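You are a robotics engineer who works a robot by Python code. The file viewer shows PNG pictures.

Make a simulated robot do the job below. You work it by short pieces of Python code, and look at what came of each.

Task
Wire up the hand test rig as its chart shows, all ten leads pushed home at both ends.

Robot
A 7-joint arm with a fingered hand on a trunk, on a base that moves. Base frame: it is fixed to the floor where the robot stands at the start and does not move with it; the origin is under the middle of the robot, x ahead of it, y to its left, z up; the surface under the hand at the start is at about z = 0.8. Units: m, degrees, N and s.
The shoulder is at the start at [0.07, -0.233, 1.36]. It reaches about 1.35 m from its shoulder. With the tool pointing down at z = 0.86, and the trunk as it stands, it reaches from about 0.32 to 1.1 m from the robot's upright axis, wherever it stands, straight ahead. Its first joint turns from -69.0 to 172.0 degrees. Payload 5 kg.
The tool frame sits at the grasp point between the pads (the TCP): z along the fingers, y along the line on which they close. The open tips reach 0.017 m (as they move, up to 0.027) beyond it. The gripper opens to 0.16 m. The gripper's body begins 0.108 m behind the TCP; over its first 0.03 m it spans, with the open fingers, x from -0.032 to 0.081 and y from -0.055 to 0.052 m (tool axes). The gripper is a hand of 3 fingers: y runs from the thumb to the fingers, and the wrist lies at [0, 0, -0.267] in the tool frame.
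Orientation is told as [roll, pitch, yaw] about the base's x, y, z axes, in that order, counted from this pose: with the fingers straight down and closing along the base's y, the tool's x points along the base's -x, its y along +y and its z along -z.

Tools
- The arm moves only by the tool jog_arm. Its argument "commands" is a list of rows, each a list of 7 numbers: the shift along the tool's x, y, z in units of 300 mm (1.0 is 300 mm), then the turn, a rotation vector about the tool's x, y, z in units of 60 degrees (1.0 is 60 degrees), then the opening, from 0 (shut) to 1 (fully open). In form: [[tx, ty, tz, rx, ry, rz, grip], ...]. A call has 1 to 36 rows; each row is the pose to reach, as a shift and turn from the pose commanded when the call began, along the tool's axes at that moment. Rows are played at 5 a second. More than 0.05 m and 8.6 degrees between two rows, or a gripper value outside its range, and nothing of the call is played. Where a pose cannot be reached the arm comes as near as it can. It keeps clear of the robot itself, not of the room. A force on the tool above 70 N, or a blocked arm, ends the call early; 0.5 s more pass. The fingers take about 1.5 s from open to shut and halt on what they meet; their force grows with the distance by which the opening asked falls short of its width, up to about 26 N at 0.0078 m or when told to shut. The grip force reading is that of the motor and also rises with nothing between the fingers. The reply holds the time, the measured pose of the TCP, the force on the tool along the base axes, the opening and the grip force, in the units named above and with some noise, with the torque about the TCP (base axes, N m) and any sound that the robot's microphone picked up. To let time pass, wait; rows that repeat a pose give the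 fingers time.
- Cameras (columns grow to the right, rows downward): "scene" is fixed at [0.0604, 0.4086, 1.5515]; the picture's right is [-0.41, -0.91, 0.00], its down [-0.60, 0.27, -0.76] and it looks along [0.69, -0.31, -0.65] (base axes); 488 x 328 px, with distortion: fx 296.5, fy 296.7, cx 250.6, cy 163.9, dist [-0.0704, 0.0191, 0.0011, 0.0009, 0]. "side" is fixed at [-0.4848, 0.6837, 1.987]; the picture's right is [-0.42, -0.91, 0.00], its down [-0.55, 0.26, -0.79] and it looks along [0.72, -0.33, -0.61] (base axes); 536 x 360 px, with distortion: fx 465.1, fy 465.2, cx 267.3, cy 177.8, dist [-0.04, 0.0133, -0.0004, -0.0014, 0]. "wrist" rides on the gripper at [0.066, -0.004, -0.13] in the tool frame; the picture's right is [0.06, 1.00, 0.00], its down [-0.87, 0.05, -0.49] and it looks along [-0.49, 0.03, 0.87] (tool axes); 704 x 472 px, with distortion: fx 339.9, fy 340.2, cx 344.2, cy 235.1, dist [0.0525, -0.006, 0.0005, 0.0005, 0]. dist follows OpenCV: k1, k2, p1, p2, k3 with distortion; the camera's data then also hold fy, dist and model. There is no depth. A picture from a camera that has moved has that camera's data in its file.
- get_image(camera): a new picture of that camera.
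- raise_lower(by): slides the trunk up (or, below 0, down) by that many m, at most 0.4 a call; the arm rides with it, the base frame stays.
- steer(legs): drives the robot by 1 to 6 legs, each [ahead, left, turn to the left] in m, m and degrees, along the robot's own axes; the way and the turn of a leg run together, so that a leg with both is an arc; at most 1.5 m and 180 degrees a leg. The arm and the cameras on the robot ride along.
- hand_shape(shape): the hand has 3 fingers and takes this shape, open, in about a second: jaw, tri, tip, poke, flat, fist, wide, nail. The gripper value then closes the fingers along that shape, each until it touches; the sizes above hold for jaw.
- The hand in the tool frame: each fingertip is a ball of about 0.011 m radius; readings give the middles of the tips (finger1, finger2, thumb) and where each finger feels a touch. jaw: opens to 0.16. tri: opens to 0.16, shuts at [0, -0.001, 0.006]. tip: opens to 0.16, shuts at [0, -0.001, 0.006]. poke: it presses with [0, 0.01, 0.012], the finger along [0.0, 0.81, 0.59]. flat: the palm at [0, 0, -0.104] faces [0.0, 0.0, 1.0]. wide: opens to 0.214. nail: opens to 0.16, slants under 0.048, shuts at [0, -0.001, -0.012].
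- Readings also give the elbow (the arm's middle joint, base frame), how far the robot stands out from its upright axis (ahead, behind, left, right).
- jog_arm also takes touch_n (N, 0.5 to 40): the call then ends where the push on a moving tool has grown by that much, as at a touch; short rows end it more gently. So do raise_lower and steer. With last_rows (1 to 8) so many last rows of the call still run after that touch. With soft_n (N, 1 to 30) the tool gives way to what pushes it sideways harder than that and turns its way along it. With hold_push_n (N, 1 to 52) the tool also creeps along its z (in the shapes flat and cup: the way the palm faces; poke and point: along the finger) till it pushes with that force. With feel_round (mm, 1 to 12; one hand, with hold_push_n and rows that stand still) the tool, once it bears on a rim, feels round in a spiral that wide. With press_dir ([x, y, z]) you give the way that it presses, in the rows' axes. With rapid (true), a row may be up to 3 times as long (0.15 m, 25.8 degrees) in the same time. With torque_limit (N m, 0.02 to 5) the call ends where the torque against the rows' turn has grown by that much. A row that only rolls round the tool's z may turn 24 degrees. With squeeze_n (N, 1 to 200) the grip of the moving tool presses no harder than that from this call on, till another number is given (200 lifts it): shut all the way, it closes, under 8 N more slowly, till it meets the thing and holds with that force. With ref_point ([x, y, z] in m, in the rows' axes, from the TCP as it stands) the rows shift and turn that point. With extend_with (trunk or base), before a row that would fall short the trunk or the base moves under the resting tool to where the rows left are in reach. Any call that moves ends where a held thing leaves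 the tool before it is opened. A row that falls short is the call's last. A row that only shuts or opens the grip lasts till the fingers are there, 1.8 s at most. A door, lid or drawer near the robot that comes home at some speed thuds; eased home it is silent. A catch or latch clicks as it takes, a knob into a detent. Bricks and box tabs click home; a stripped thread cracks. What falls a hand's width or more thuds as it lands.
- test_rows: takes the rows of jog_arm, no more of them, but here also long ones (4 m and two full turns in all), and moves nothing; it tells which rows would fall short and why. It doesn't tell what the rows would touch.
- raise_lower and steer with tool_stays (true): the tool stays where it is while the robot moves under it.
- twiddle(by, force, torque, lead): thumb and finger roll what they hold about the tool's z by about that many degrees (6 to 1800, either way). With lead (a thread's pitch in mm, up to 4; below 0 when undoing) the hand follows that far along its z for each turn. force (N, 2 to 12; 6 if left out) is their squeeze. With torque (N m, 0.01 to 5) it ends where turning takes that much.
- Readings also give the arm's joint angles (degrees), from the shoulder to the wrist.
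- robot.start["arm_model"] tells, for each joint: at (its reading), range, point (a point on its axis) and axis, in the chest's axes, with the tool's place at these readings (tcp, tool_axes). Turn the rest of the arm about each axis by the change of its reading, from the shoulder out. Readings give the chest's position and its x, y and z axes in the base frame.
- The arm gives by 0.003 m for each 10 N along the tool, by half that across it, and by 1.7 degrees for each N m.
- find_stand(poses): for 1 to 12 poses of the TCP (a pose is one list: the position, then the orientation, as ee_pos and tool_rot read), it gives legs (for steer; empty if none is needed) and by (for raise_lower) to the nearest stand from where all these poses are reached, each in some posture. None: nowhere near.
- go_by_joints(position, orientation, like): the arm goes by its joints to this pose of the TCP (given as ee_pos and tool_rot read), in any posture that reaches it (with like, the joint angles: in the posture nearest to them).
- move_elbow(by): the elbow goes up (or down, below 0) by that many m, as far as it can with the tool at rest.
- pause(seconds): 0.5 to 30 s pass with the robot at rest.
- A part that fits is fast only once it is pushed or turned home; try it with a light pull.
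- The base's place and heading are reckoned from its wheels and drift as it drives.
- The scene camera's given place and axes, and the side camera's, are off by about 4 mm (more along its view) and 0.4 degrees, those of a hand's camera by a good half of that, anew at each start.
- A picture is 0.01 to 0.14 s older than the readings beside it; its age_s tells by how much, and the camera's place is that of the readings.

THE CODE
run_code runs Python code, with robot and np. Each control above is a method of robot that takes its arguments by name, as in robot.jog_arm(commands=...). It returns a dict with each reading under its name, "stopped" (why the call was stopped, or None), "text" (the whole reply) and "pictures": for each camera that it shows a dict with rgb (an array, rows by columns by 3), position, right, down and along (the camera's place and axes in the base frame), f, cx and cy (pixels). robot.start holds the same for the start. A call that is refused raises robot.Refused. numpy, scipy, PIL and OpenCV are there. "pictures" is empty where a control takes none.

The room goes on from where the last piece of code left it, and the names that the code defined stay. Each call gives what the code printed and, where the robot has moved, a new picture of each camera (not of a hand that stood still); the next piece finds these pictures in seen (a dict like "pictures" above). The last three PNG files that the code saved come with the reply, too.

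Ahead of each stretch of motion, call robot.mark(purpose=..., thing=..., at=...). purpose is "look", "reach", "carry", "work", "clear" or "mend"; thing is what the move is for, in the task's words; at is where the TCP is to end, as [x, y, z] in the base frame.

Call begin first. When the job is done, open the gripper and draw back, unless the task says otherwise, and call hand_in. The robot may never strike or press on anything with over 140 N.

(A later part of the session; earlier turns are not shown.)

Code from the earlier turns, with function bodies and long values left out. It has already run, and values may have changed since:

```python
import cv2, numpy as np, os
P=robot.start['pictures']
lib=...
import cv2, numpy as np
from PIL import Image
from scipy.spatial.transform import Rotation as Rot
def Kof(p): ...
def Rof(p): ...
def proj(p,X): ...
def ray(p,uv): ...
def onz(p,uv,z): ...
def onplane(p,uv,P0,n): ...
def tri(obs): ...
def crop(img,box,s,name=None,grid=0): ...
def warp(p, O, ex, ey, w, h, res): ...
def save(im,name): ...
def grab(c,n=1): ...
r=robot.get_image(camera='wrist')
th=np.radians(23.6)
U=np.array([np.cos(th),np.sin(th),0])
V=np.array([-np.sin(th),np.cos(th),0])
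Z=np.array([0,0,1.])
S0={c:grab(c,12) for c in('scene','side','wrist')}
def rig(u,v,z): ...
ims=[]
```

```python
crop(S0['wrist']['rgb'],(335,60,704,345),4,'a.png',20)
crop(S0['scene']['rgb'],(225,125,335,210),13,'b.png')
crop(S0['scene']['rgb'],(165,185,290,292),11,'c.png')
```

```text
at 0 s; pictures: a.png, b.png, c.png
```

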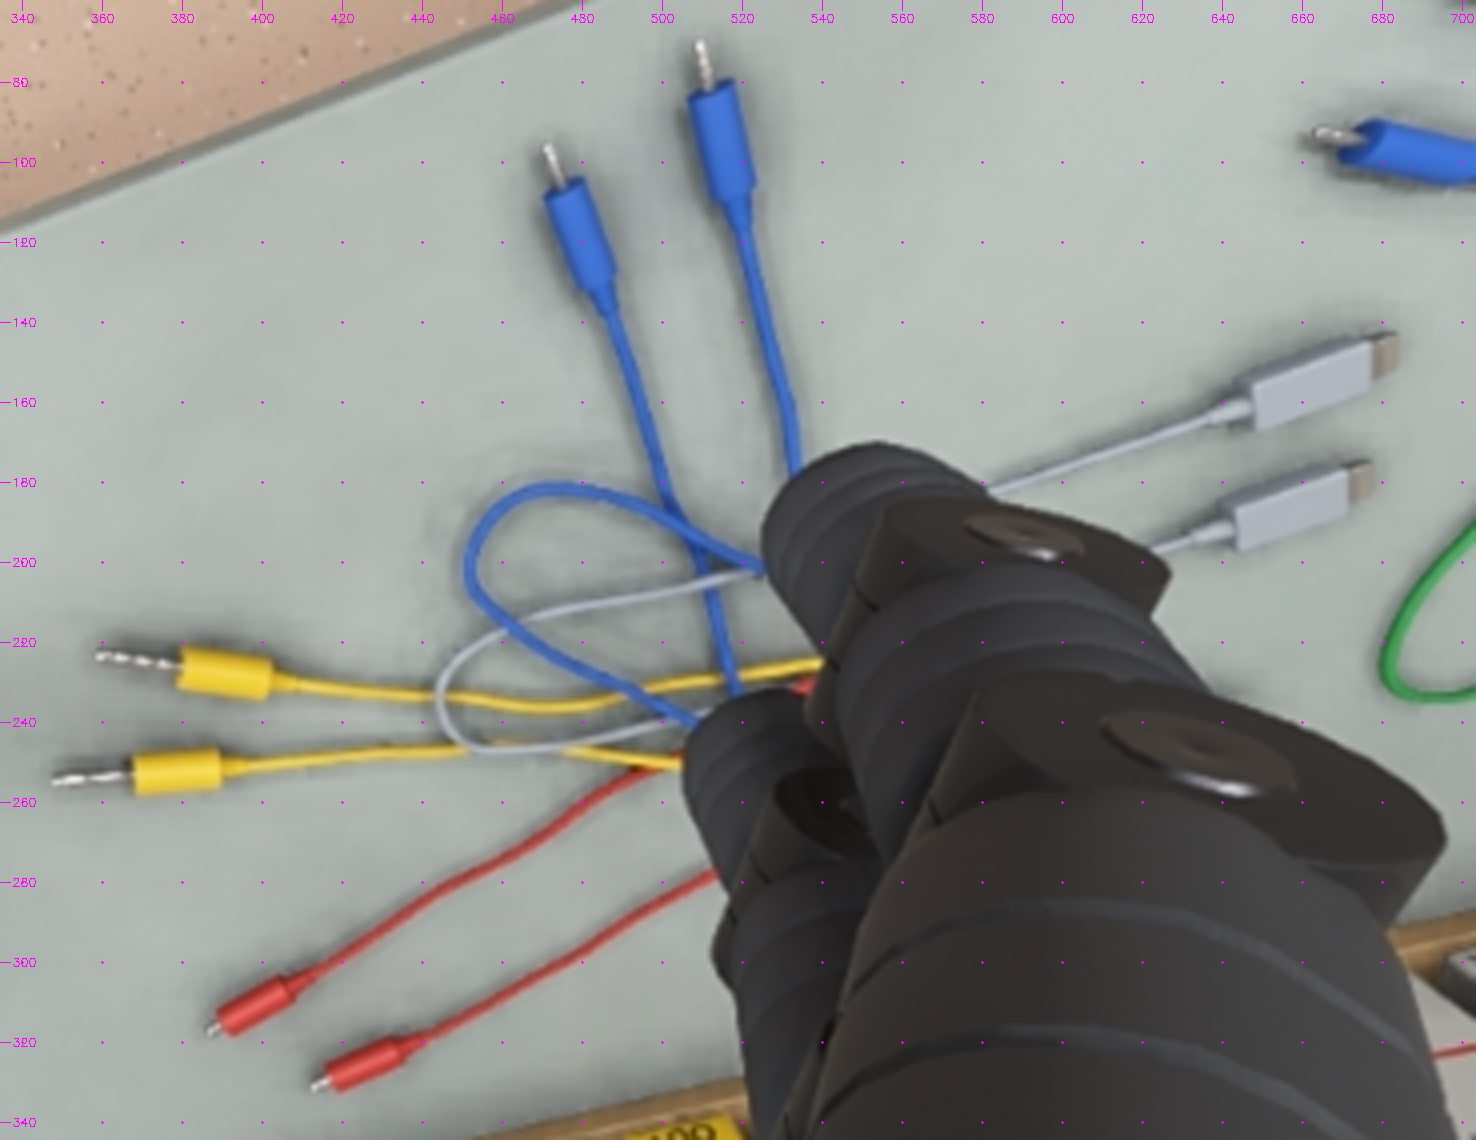

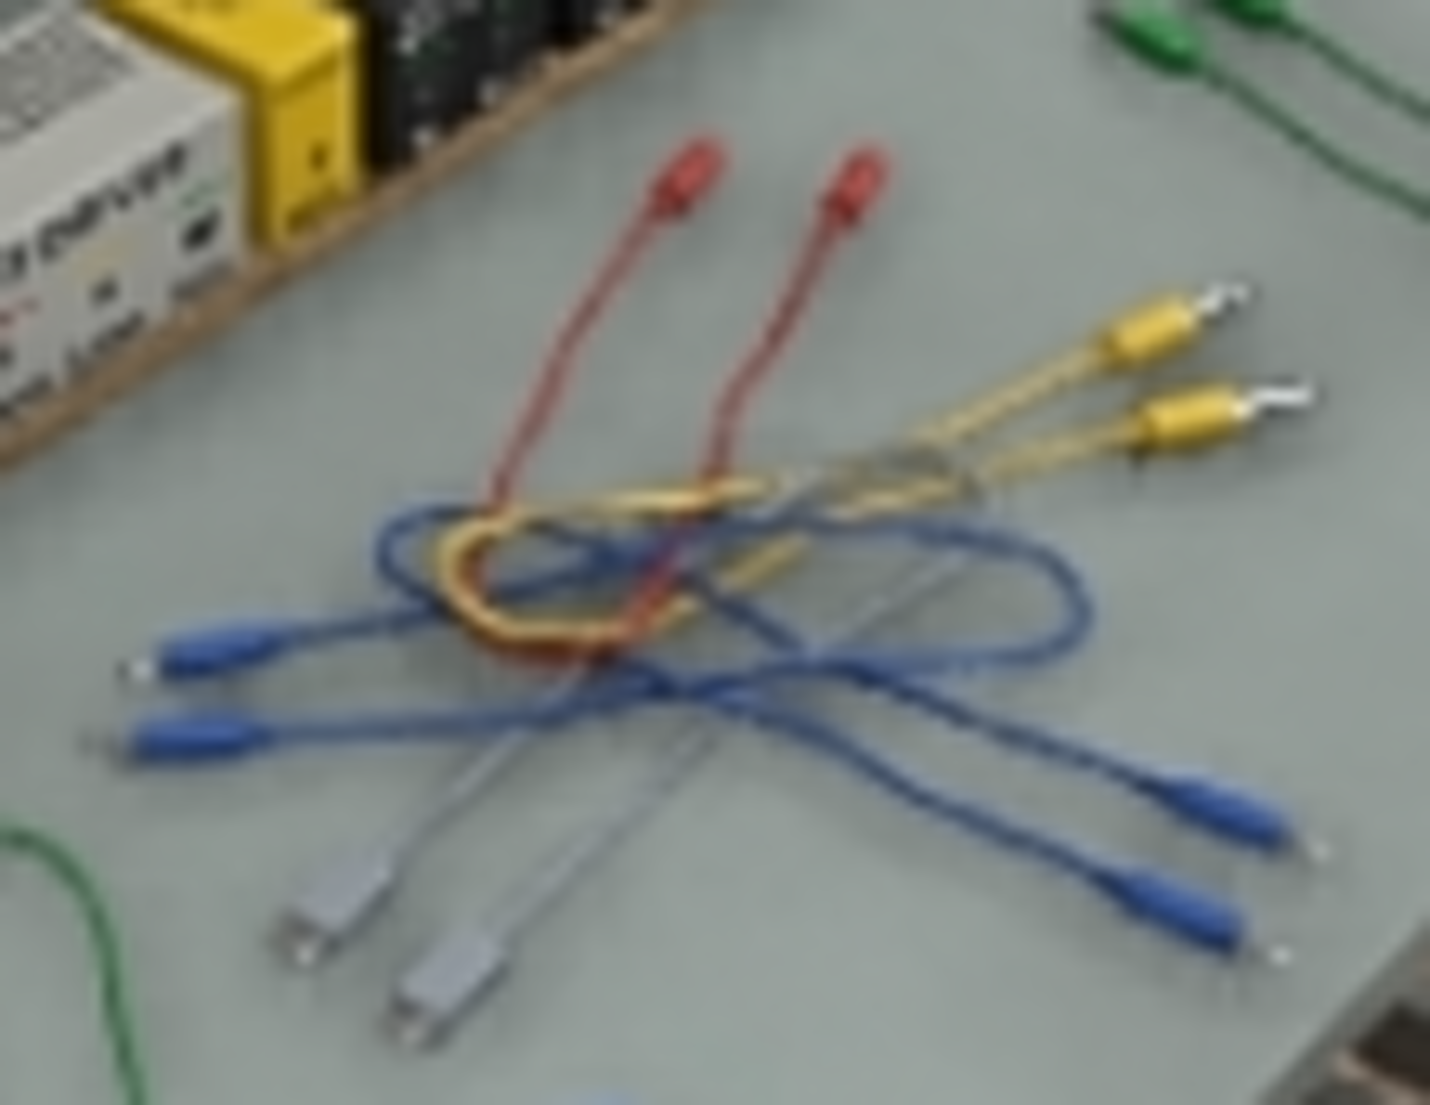

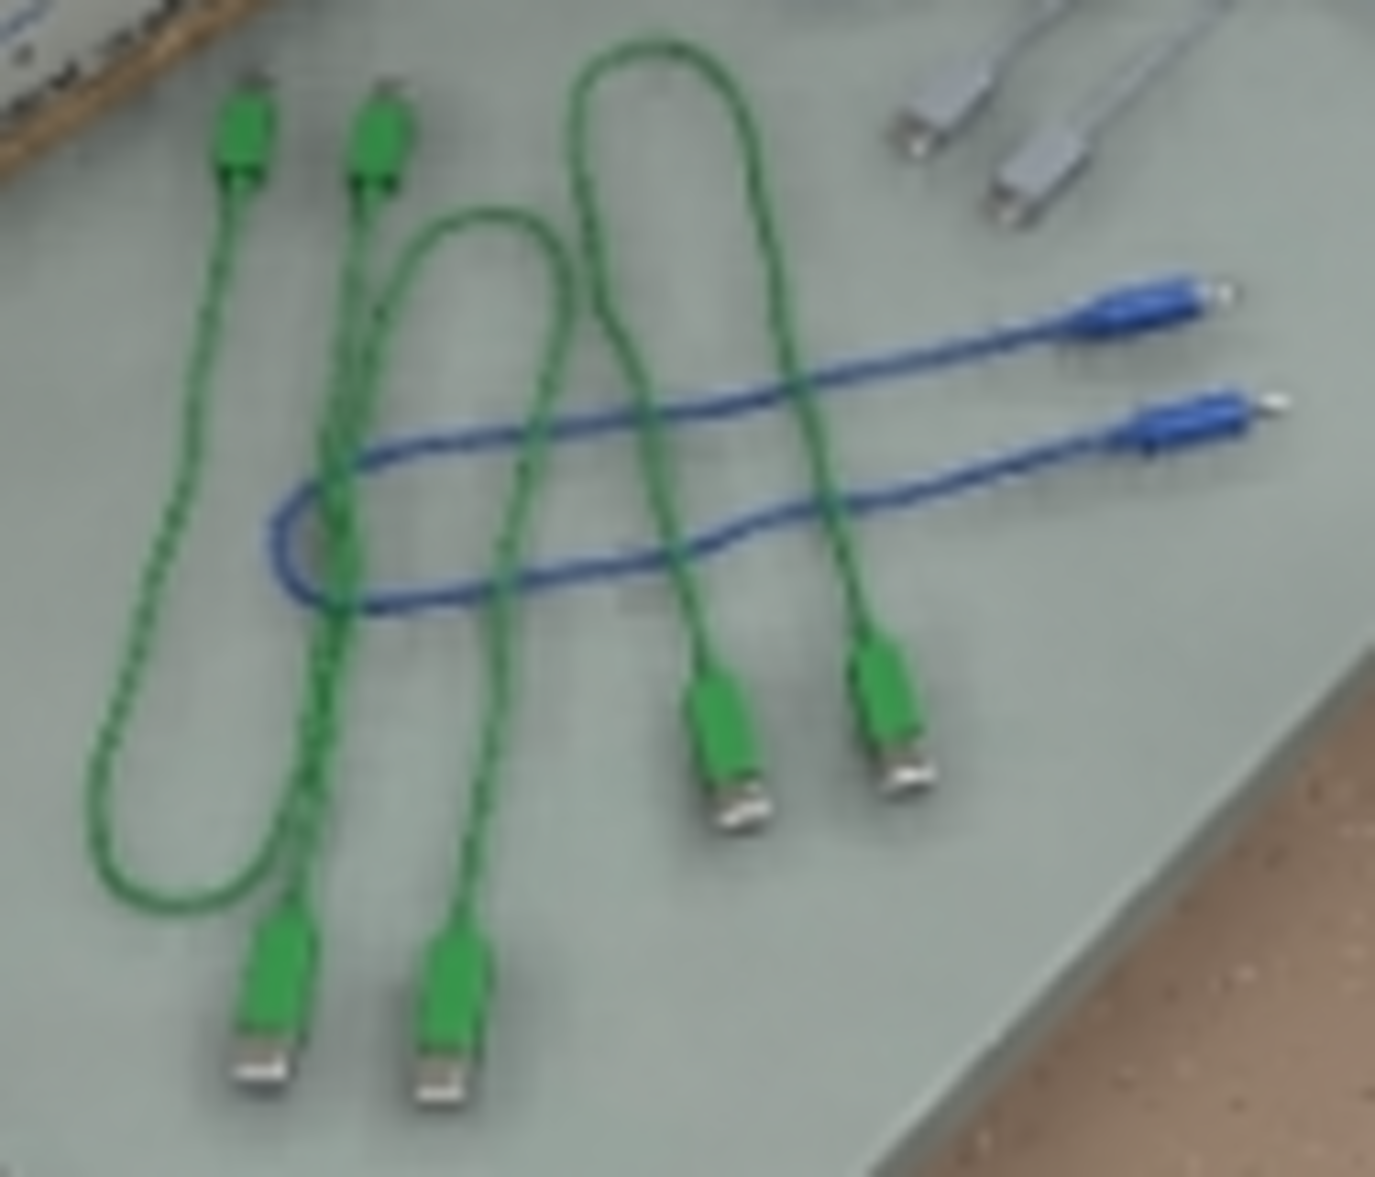

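```python
lib2=r'''
th=np.radians(23.6)
U=np.array([np.cos(th),np.sin(th),0]);V=np.array([-np.sin(th),np.cos(th),0]);Z=np.array([0,0,1.])
RG=np.array([U,V,Z])
def rig(u,v,z): return u*U+v*V+z*Z
def torig(X): return np.asarray(X)@RG.T
R0=np.diag([-1.,1,-1])
def Rtool(rpy): return Rot.from_euler('xyz',rpy,degrees=True).as_matrix()@R0
def rpy_of(R): return Rot.from_matrix(R@R0.T).as_euler('xyz',degrees=True)
def Rhl(head,lean=0,roll=0):
    # head: heading of the tool's -x in rig axes (deg); lean: wrist leans back (deg)
    return Rot.from_euler('z',head+np.degrees(th),degrees=True).as_matrix()@Rot.from_euler('y',-lean,degrees=True).as_matrix()@Rot.from_euler('x',roll,degrees=True).as_matrix()@R0
def topview(p,u0=1.0,v0=0.3,w=1150,h=600,res=0.001,z=0.803,step=0.05):
    im=warp(p,rig(u0,v0,z),-V,-U,w,h,res).copy()
    for v in np.arange(np.floor(v0/step)*step,v0-w*res,-step):
        k=int(round((v0-v)/res)); cv2.putText(im,'%.2f'%v,(k-15,22),0,0.4,(255,0,255),1); cv2.line(im,(k,0),(k,8),(255,0,255))
        for u in np.arange(np.floor(u0/step)*step,u0-h*res,-step):
            cv2.circle(im,(k,int(round((u0-u)/res))),1,(255,0,255),-1)
    for u in np.arange(np.floor(u0/step)*step,u0-h*res,-step):
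        k=int(round((u0-u)/res)); cv2.putText(im,'%.2f'%u,(10,k+4),0,0.4,(255,0,255),1); cv2.line(im,(0,k),(8,k),(255,0,255))
    return im
AM=robot.start['arm_model']
def fk(q,chest=None,axes=None,full=False):
    R=np.eye(3);t=np.zeros(3);pts=[];axs=[]
    for i in range(7):
        a=np.array(AM['axis'][i]);a/=np.linalg.norm(a);p=np.array(AM['point'][i])
        pts.append(R@p+t);axs.append(R@a)
        Ri=Rot.from_rotvec(a*np.radians(q[i]-AM['at'][i])).as_matrix()
        t=R@(p-Ri@p)+t;R=R@Ri
    P=R@np.array(AM['tcp'])+t; Rt=R@np.array(AM['tool_axes']).T
    C=np.array(robot.start['chest axes'] if axes is None else axes).T; c=np.array(robot.start['chest position'] if chest is None else chest)
    if full: return C@P+c,C@Rt,np.array(pts)@C.T+c,np.array(axs)@C.T
    return C@P+c,C@Rt
'''
open('lib2.py','w').write(lib2); exec(lib2)
print(fk(robot.start['joint angles']))
save(topview(S0['scene'],res=0.0008,w=1450,h=750),'a.png')
from scipy.optimize import least_squares
rng=np.array(AM['range'])
def ik(P,R,q0,chest=None,w=0.002):
    def f(q):
        p,r=fk(q,chest); return np.r_[(p-P)*100,Rot.from_matrix(r@R.T).as_rotvec()*30,(q-q0)*w]
    s=least_squares(f,np.clip(q0,rng[:,0]+.1,rng[:,1]-.1),bounds=(rng[:,0],rng[:,1]))
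    return np.round(s.x),np.round(np.linalg.norm(s.fun[:6]),2)
q0=np.array(robot.start['joint angles'])
for v in(0.19,-0.2,-0.5,-0.73):
    for lean in (0,20):
        print(v,lean,ik(rig(0.885,v,0.84),Rhl(0,lean),q0))
```

```text
(array([ 0.63298889, -0.26998042,  1.09030798]), array([[-1.00002392,  0.00133639,  0.00395848],
       [ 0.00129738,  1.00003634, -0.00363869],
       [-0.00395948, -0.00363634, -0.99996179]]))
0.19 0 (array([ 75., -23., -89.,  49., -75., -15.,  45.]), np.float64(7.34))
0.19 20 (array([ 67., -23., -81.,  54., -71., -41.,  40.]), np.float64(2.15))
-0.2 0 (array([  91.,   -7., -120.,   55.,  -65.,   18.,   42.]), np.float64(0.0))
-0.2 20 (array([  90.,    4., -114.,   77.,  -53.,  -10.,   50.]), np.float64(0.0))
-0.5 0 (array([  93.,    5., -132.,   47.,  -58.,   30.,   26.]), np.float64(0.0))
-0.5 20 (array([  91.,   21., -119.,   71.,  -46.,    1.,   29.]), np.float64(0.0))
-0.73 0 (array([  85.,    5., -147.,   16.,  -55.,   50.,    9.]), np.float64(1.89))
-0.73 20 (array([  91.,   24., -128.,   50.,  -39.,   20.,   16.]), np.float64(0.0))
at 0 s; pictures: a.png
```

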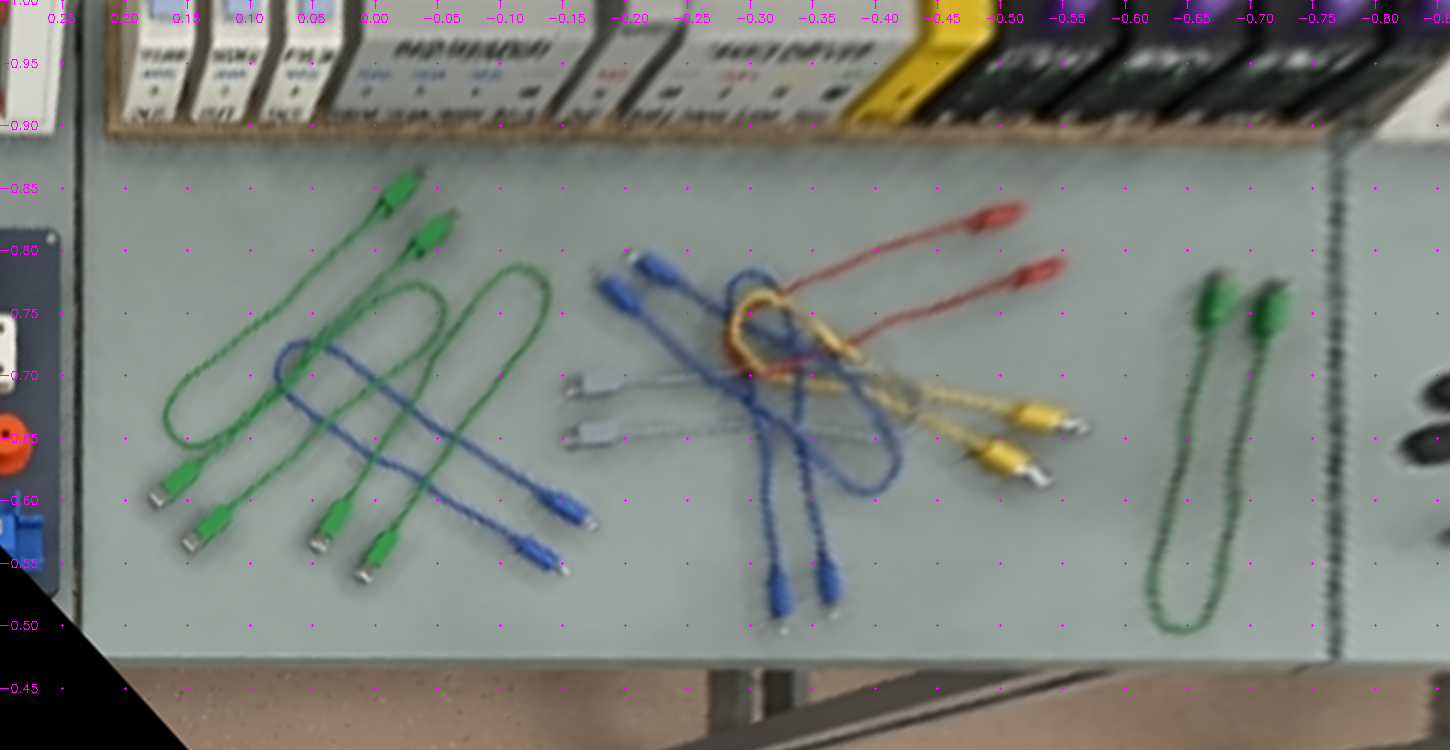

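```python
Rz=lambda a:Rot.from_euler('z',a,degrees=True).as_matrix()
mid=rng.mean(1);half=(rng[:,1]-rng[:,0])/2
def ik2(P,R,q0,chest,axes,w=0.05):
    def f(q):
        p,r=fk(q,chest,axes); return np.r_[(p-P)*100,Rot.from_matrix(r@R.T).as_rotvec()*30,((q-mid)/half)**3*w]
    s=least_squares(f,np.clip(q0,rng[:,0]+.1,rng[:,1]-.1),bounds=(rng[:,0],rng[:,1]),max_nfev=60)
    return np.round(s.x),np.round(np.linalg.norm(s.fun[:6]),2)
poses=[('s',0.885,0.185,0),('s',0.885,-0.25,0),('s',0.885,-0.735,0),('gA',0.755,-0.67,-10),('red',0.83,-0.5,-78),('yel',0.665,-0.53,-108),('yel',0.635,-0.5,-118),('b1',0.53,-0.33,186),('b2',0.785,-0.225,55),('grey',0.69,-0.18,92),('b3',0.59,-0.15,-120),('b3',0.59,-0.15,240),('gB',0.85,-0.02,-45),('gC',0.61,0.16,133),('gD',0.56,0.0,149)]
for du,dv,dz in((0.05,0.03,0),(0.1,0.03,0.0)):
    print(du,dv,dz)
    ch=rig(du,dv,1.36+dz);ax=Rz(23.6).T
    for n,u,v,h in poses:
        out=[]
        for lean in(0,20):
            qq=q0.copy();qq[6]=np.clip(70-h,-170,170)
            out.append(ik2(rig(u,v,0.82),Rhl(h,lean),qq,ch,ax))
        print(n,v,h,*out)
print(robot.find_stand(poses=[list(rig(u,v,0.82))+list(rpy_of(Rhl(h,0))) for n,u,v,h in poses[:3]+poses[4:11]+poses[13:15]])['text'])
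```

```text
0.05 0.03 0
s 0.185 0 (array([  88.,   -1., -113.,   66.,  -68.,    8.,   69.]), np.float64(0.0)) (array([  85.,    5., -108.,   81.,  -66.,  -21.,   76.]), np.float64(0.0))
s -0.25 0 (array([  91.,   36., -116.,   84.,  -65.,    4.,   49.]), np.float64(0.0)) (array([  80.,   47., -100.,   98.,  -60.,  -24.,   47.]), np.float64(0.0))
s -0.735 0 (array([  85.,   50., -114.,   44.,  -68.,   17.,   -2.]), np.float64(0.0)) (array([ 73.,  67., -91.,  67., -52.,   0.,   1.]), np.float64(0.0))
gA -0.67 -10 (array([  86.,   68., -108.,   79.,  -68.,    3.,   22.]), np.float64(0.0)) (array([ 65.,  79., -86.,  94., -51., -13.,  21.]), np.float64(0.0))
red -0.5 -78 (array([  89.,   55., -112.,   83.,  -67.,    2.,  106.]), np.float64(0.0)) (array([  92.,   50., -120.,   89.,  -72.,  -16.,  119.]), np.float64(0.0))
yel -0.53 -108 (array([  83.,   72., -104.,  104.,  -70.,   -7.,  138.]), np.float64(0.0)) (array([  97.,   58., -128.,  104.,  -76.,  -12.,  154.]), np.float64(0.0))
yel -0.5 -118 (array([  81.,   74., -103.,  109.,  -70.,   -9.,  152.]), np.float64(0.0)) (array([  98.,   57., -130.,  107.,  -77.,   -9.,  168.]), np.float64(0.0))
b1 -0.33 186 (array([  86.,   66., -114.,  130.,  -69.,  -18., -125.]), np.float64(0.0)) (array([  96.,   54., -127.,  119.,  -71.,    5., -125.]), np.float64(0.0))
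b2 -0.225 55 (array([  92.,   41., -116.,  100.,  -65.,   -3.,    3.]), np.float64(0.0)) (array([ 74.,  56., -94., 106., -56., -10., -10.]), np.float64(0.0))
grey -0.18 92 (array([  92.,   41., -118.,  113.,  -65.,   -8.,  -22.]), np.float64(0.0)) (array([ 77.,  55., -99., 112., -58.,  -1., -39.]), np.float64(0.0))
b3 -0.15 -120 (array([ 49.,  52., -66., 121., -84., -21., 172.]), np.float64(8.03)) (array([  80.,   38., -105.,  106.,  -84.,   -0.,  172.]), np.float64(13.13))
b3 -0.15 240 (array([  93.,   40., -122.,  125.,  -63.,  -14., -158.]), np.float64(0.0)) (array([ 101.,   20., -134.,  117.,  -66.,    3., -149.]), np.float64(0.0))
gB -0.02 -45 (array([  92.,   20., -116.,   87.,  -64.,    3.,  113.]), np.float64(0.0)) (array([  95.,   12., -123.,   92.,  -69.,  -13.,  126.]), np.float64(0.0))
gC 0.16 133 (array([  93.,    5., -118.,  109.,  -62.,   -5.,  -31.]), np.float64(0.0)) (array([  85.,   17., -109.,  106.,  -57.,    4.,  -46.]), np.float64(0.0))
gD 0.0 149 (array([  93.,   21., -121.,  124.,  -63.,  -14.,  -50.]), np.float64(0.0)) (array([  87.,   31., -113.,  117.,  -60.,    5.,  -66.]), np.float64(0.0))
0.1 0.03 0.0
s 0.185 0 (array([  90.,    1., -115.,   76.,  -66.,    6.,   76.]), np.float64(0.0)) (array([  85.,    5., -108.,   89.,  -68.,  -24.,   83.]), np.float64(0.0))
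s -0.25 0 (array([  92.,   40., -116.,   92.,  -65.,    1.,   52.]), np.float64(0.0)) (array([  80.,   50., -101.,  105.,  -60.,  -27.,   51.]), np.float64(0.0))
s -0.735 0 (array([  86.,   58., -111.,   57.,  -68.,   12.,    1.]), np.float64(0.0)) (array([ 69.,  72., -88.,  75., -52.,  -2.,   2.]), np.float64(0.0))
gA -0.67 -10 (array([  84.,   73., -105.,   86.,  -69.,   -0.,   23.]), np.float64(0.0)) (array([ 58.,  84., -81., 100., -50., -14.,  21.]), np.float64(0.0))
red -0.5 -78 (array([  88.,   60., -111.,   90.,  -68.,   -1.,  108.]), np.float64(0.0)) (array([  93.,   53., -121.,   97.,  -72.,  -18.,  122.]), np.float64(0.0))
yel -0.53 -108 (array([  79.,   77., -101.,  109.,  -70.,   -9.,  139.]), np.float64(0.0)) (array([  98.,   62., -128.,  110.,  -77.,  -15.,  157.]), np.float64(0.0))
yel -0.5 -118 (array([ 76.,  78., -99., 115., -71., -11., 153.]), np.float64(0.0)) (array([  99.,   60., -130.,  113.,  -78.,  -12.,  170.]), np.float64(0.0))
b1 -0.33 186 (array([  83.,   69., -113.,  135.,  -70.,  -22., -123.]), np.float64(0.0)) (array([  95.,   57., -127.,  125.,  -72.,    2., -122.]), np.float64(0.0))
b2 -0.225 55 (array([  92.,   44., -117.,  107.,  -65.,   -6.,    7.]), np.float64(0.0)) (array([ 72.,  59., -93., 113., -56., -13.,  -8.]), np.float64(0.0))
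grey -0.18 92 (array([  92.,   43., -118.,  120.,  -65.,  -12.,  -18.]), np.float64(0.0)) (array([ 75.,  58., -98., 118., -58.,  -5., -37.]), np.float64(0.0))
b3 -0.15 -120 (array([ 41.,  54., -60., 127., -84., -24., 172.]), np.float64(8.99)) (array([ 75.,  44., -99., 113., -84.,  -4., 172.]), np.float64(14.83))
b3 -0.15 240 (array([  92.,   40., -122.,  131.,  -65.,  -18., -154.]), np.float64(0.0)) (array([  99.,   22., -131.,  123.,  -69.,   -1., -144.]), np.float64(0.0))
gB -0.02 -45 (array([  92.,   22., -116.,   95.,  -64.,    0.,  118.]), np.float64(0.0)) (array([  96.,   12., -125.,   99.,  -69.,  -14.,  133.]), np.float64(0.0))
gC 0.16 133 (array([  93.,    3., -118.,  114.,  -62.,   -8.,  -25.]), np.float64(0.0)) (array([  84.,   18., -109.,  112.,  -57.,    0.,  -42.]), np.float64(0.0))
gD 0.0 149 (array([  93.,   19., -122.,  130.,  -63.,  -17.,  -44.]), np.float64(0.0)) (array([  86.,   32., -113.,  122.,  -60.,    1.,  -62.]), np.float64(0.0))
legs: [[0.15, 0.075, 0.0]]
by: -0.2
at 0 s; pictures: scene, wrist, side
```

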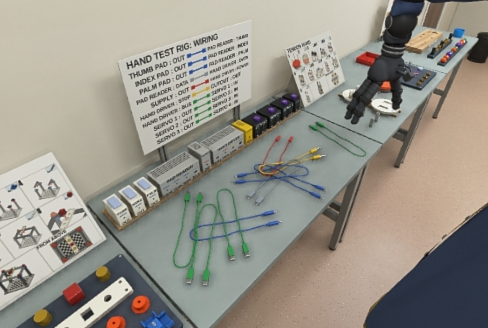

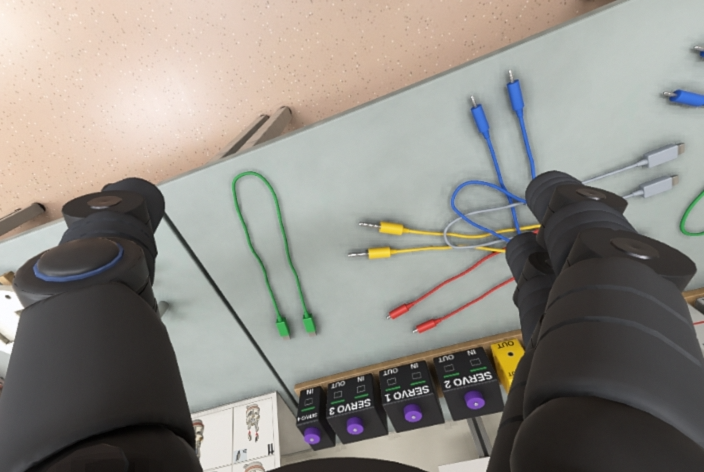

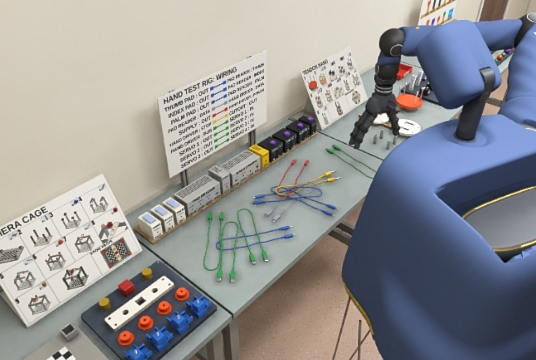

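```python
robot.mark(purpose='reach',thing='the leads of the hand test rig',at=[0.72,0.05,1.085])
r=robot.steer(legs=[[0.04,0.045,23.6]]); print(r['text'])
r=robot.hand_shape(shape='nail'); print(r['text'])
last=r
W1=grab('wrist',4)
save(topview(W1,u0=1.05,v0=0.25,res=0.0007,w=1450,h=850),'a.png')
crop(W1['rgb'],(0,0,704,472),2,'b.png')
print({k:v for k,v in W1.items() if k!='rgb'})
```

```text
time_s: 1.7
ee_pos: [0.7233, 0.0543, 1.0845]
tool_rot: [0.1, 0.1, 23.8]
ft_force: [-0.6, 0.1, 0.4]
torque: [0.02, 0.02, -0.04]
finger_gap: 0.16
grasp_force: 0.0
shape: jaw
fingertips: [[0.015, 0.0905, 0.0056], [-0.0156, 0.0896, 0.0057], [0.0001, -0.0923, 0.0054]]
joint angles: [110.8, 51.0, -105.5, 122.7, -83.9, 11.2, 70.6]
elbow: [0.683, -0.3649, 1.4847]
trunk travel left (down, up): [-0.75, 0.19]
robot x, y, heading: [0.0291, 0.0524, 23.8]
stands out: [0.69, 0.28, 0.28, 0.742]
chest position: [0.0354, 0.0475, 1.3591]
chest axes: [[0.9149, 0.4038, -0.0033], [-0.4037, 0.9149, 0.0053], [0.0052, -0.0035, 1.0]]
time_s: 2.6
ee_pos: [0.7233, 0.057, 1.0853]
tool_rot: [0.1, 0.1, 23.8]
ft_force: [0.6, -0.2, -0.4]
torque: [0.0, 0.02, 0.0]
finger_gap: 0.16
grasp_force: 0.1
shape: nail
fingertips: [[0.015, 0.0905, 0.0056], [-0.0156, 0.0896, 0.0057], [0.0001, -0.0923, 0.0054]]
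joint angles: [110.7, 50.9, -105.5, 122.6, -83.8, 11.1, 70.6]
elbow: [0.6837, -0.3652, 1.4851]
trunk travel left (down, up): [-0.75, 0.19]
robot x, y, heading: [0.0291, 0.0524, 23.8]
stands out: [0.692, 0.28, 0.28, 0.741]
chest position: [0.035, 0.0478, 1.3603]
chest axes: [[0.9149, 0.4036, -0.004], [-0.4036, 0.9149, 0.0045], [0.0055, -0.0025, 1.0]]
{'position': array([0.6638, 0.026 , 1.2147]), 'right': array([-0.4602,  0.8878,  0.0022]), 'down': array([0.7737, 0.3999, 0.4915]), 'along': array([ 0.4355,  0.2279, -0.8709]), 'f': 339.9, 'cx': 344.2, 'cy': 235.1, 'fy': 340.2, 'dist': array([ 0.0525, -0.006 ,  0.0005,  0.0005,  0.    ]), 'model': 'radial', 'age_s': 0.045}
at 3 s; pictures: scene, wrist, side, a.png, b.png
```

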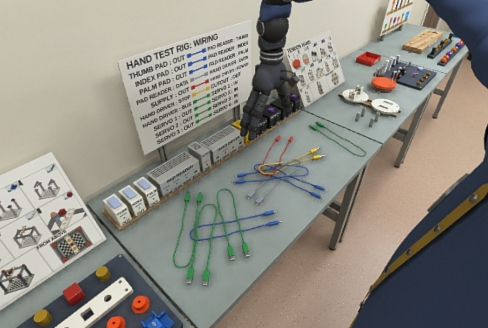

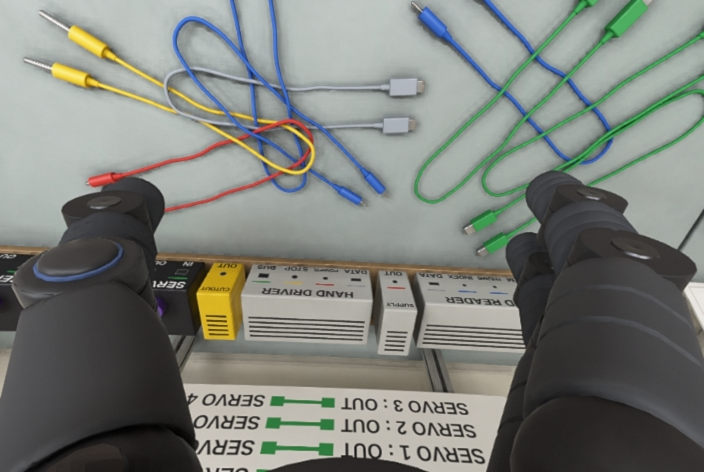

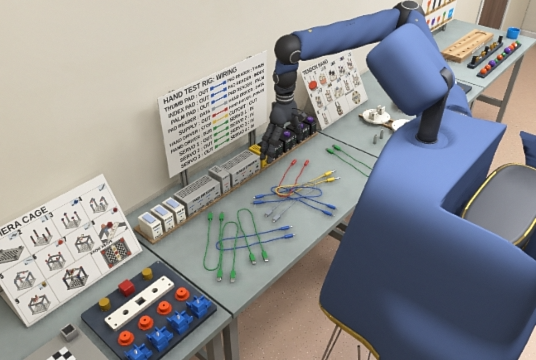

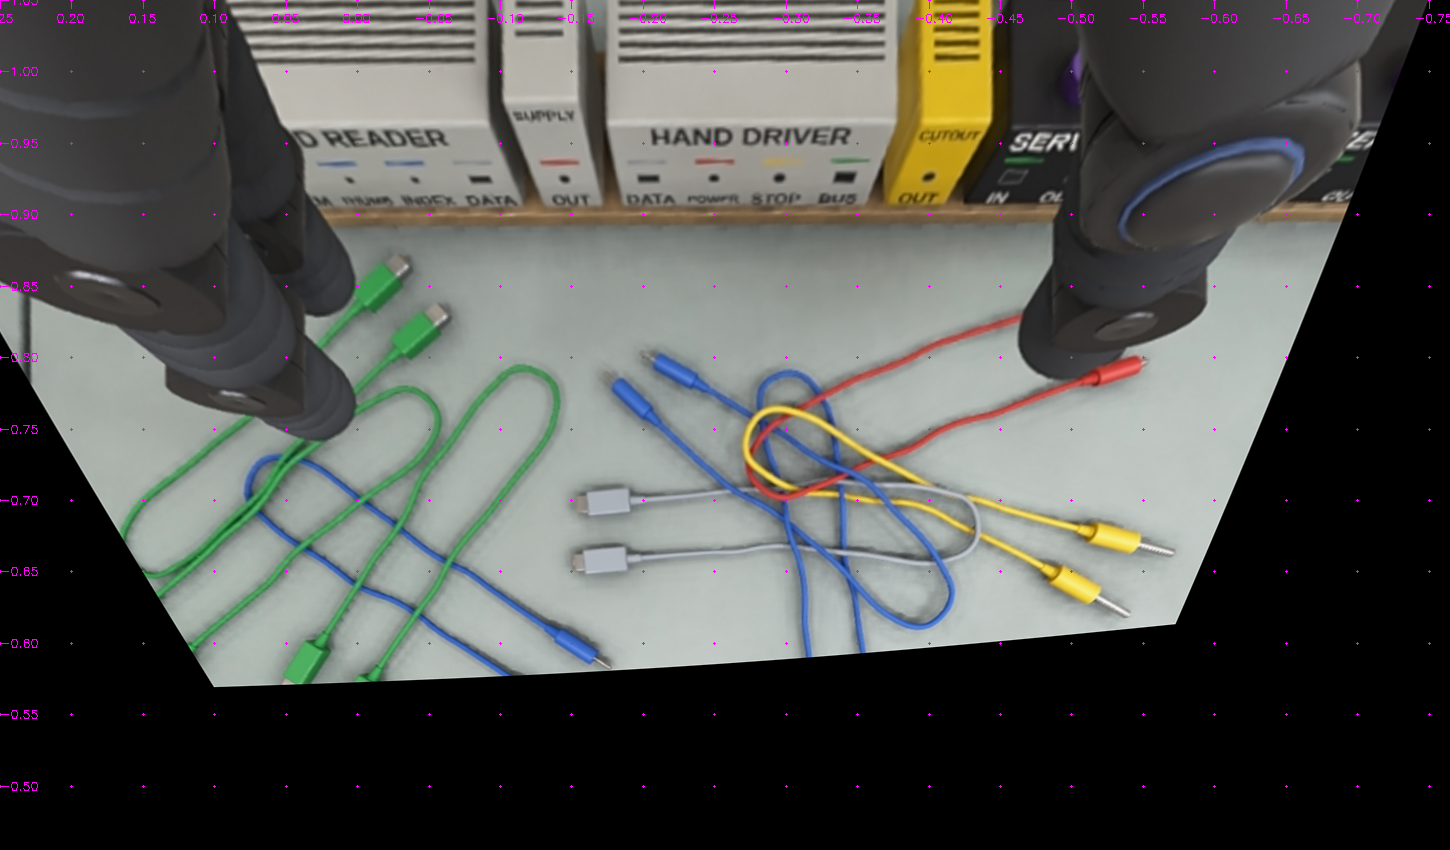

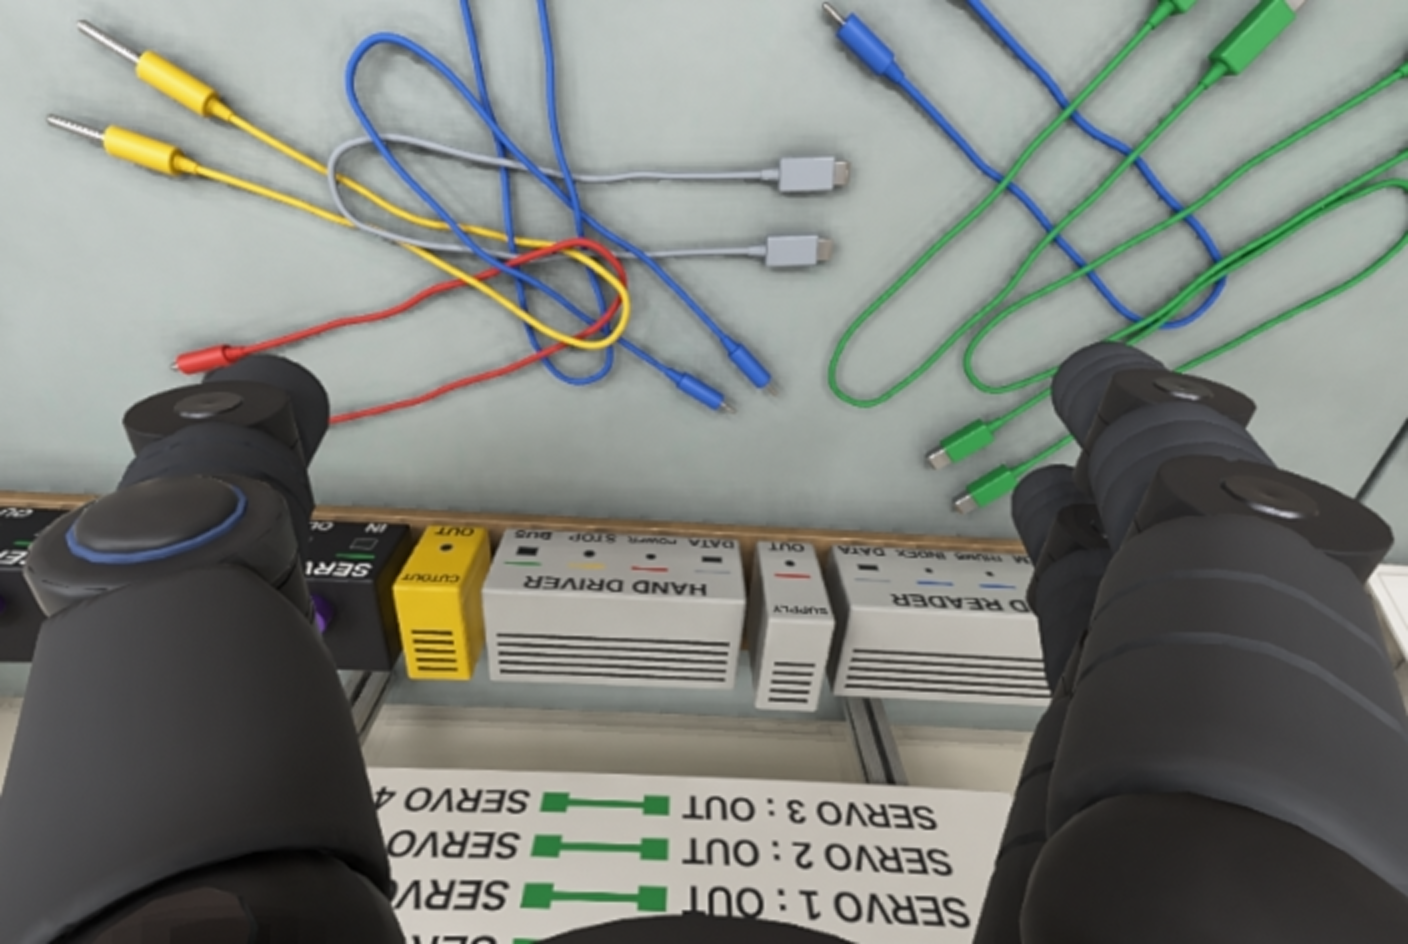

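```python
crop(W1['rgb'],(150,0,350,205),7,'a.png')
crop(W1['rgb'],(400,0,704,260),5,'b.png')
ps=[robot.get_image(camera='wrist')['pictures']['wrist'] for i in range(8)]
for p in ps: print(p['position'],p['along'],p['right'],p['age_s'])
print(np.std([p['rgb'].astype(float) for p in ps],0).mean())
print([m for m in dir(robot) if not m.startswith('_')])
```

```text
[0.6638 0.026  1.2147] [ 0.4355  0.2279 -0.8709] [-0.4602  0.8878  0.0022] 0.045
[0.6638 0.026  1.2147] [ 0.4355  0.2279 -0.8709] [-0.4602  0.8878  0.0022] 0.045
[0.6638 0.026  1.2147] [ 0.4355  0.2279 -0.8709] [-0.4602  0.8878  0.0022] 0.045
[0.6638 0.026  1.2147] [ 0.4355  0.2279 -0.8709] [-0.4602  0.8878  0.0022] 0.045
[0.6638 0.026  1.2147] [ 0.4355  0.2279 -0.8709] [-0.4602  0.8878  0.0022] 0.045
[0.6638 0.026  1.2147] [ 0.4355  0.2279 -0.8709] [-0.4602  0.8878  0.0022] 0.045
[0.6638 0.026  1.2147] [ 0.4355  0.2279 -0.8709] [-0.4602  0.8878  0.0022] 0.045
[0.6638 0.026  1.2147] [ 0.4355  0.2279 -0.8709] [-0.4602  0.8878  0.0022] 0.045
3.8121765013605664
['Refused', 'start']
at 3 s; pictures: a.png, b.png
```

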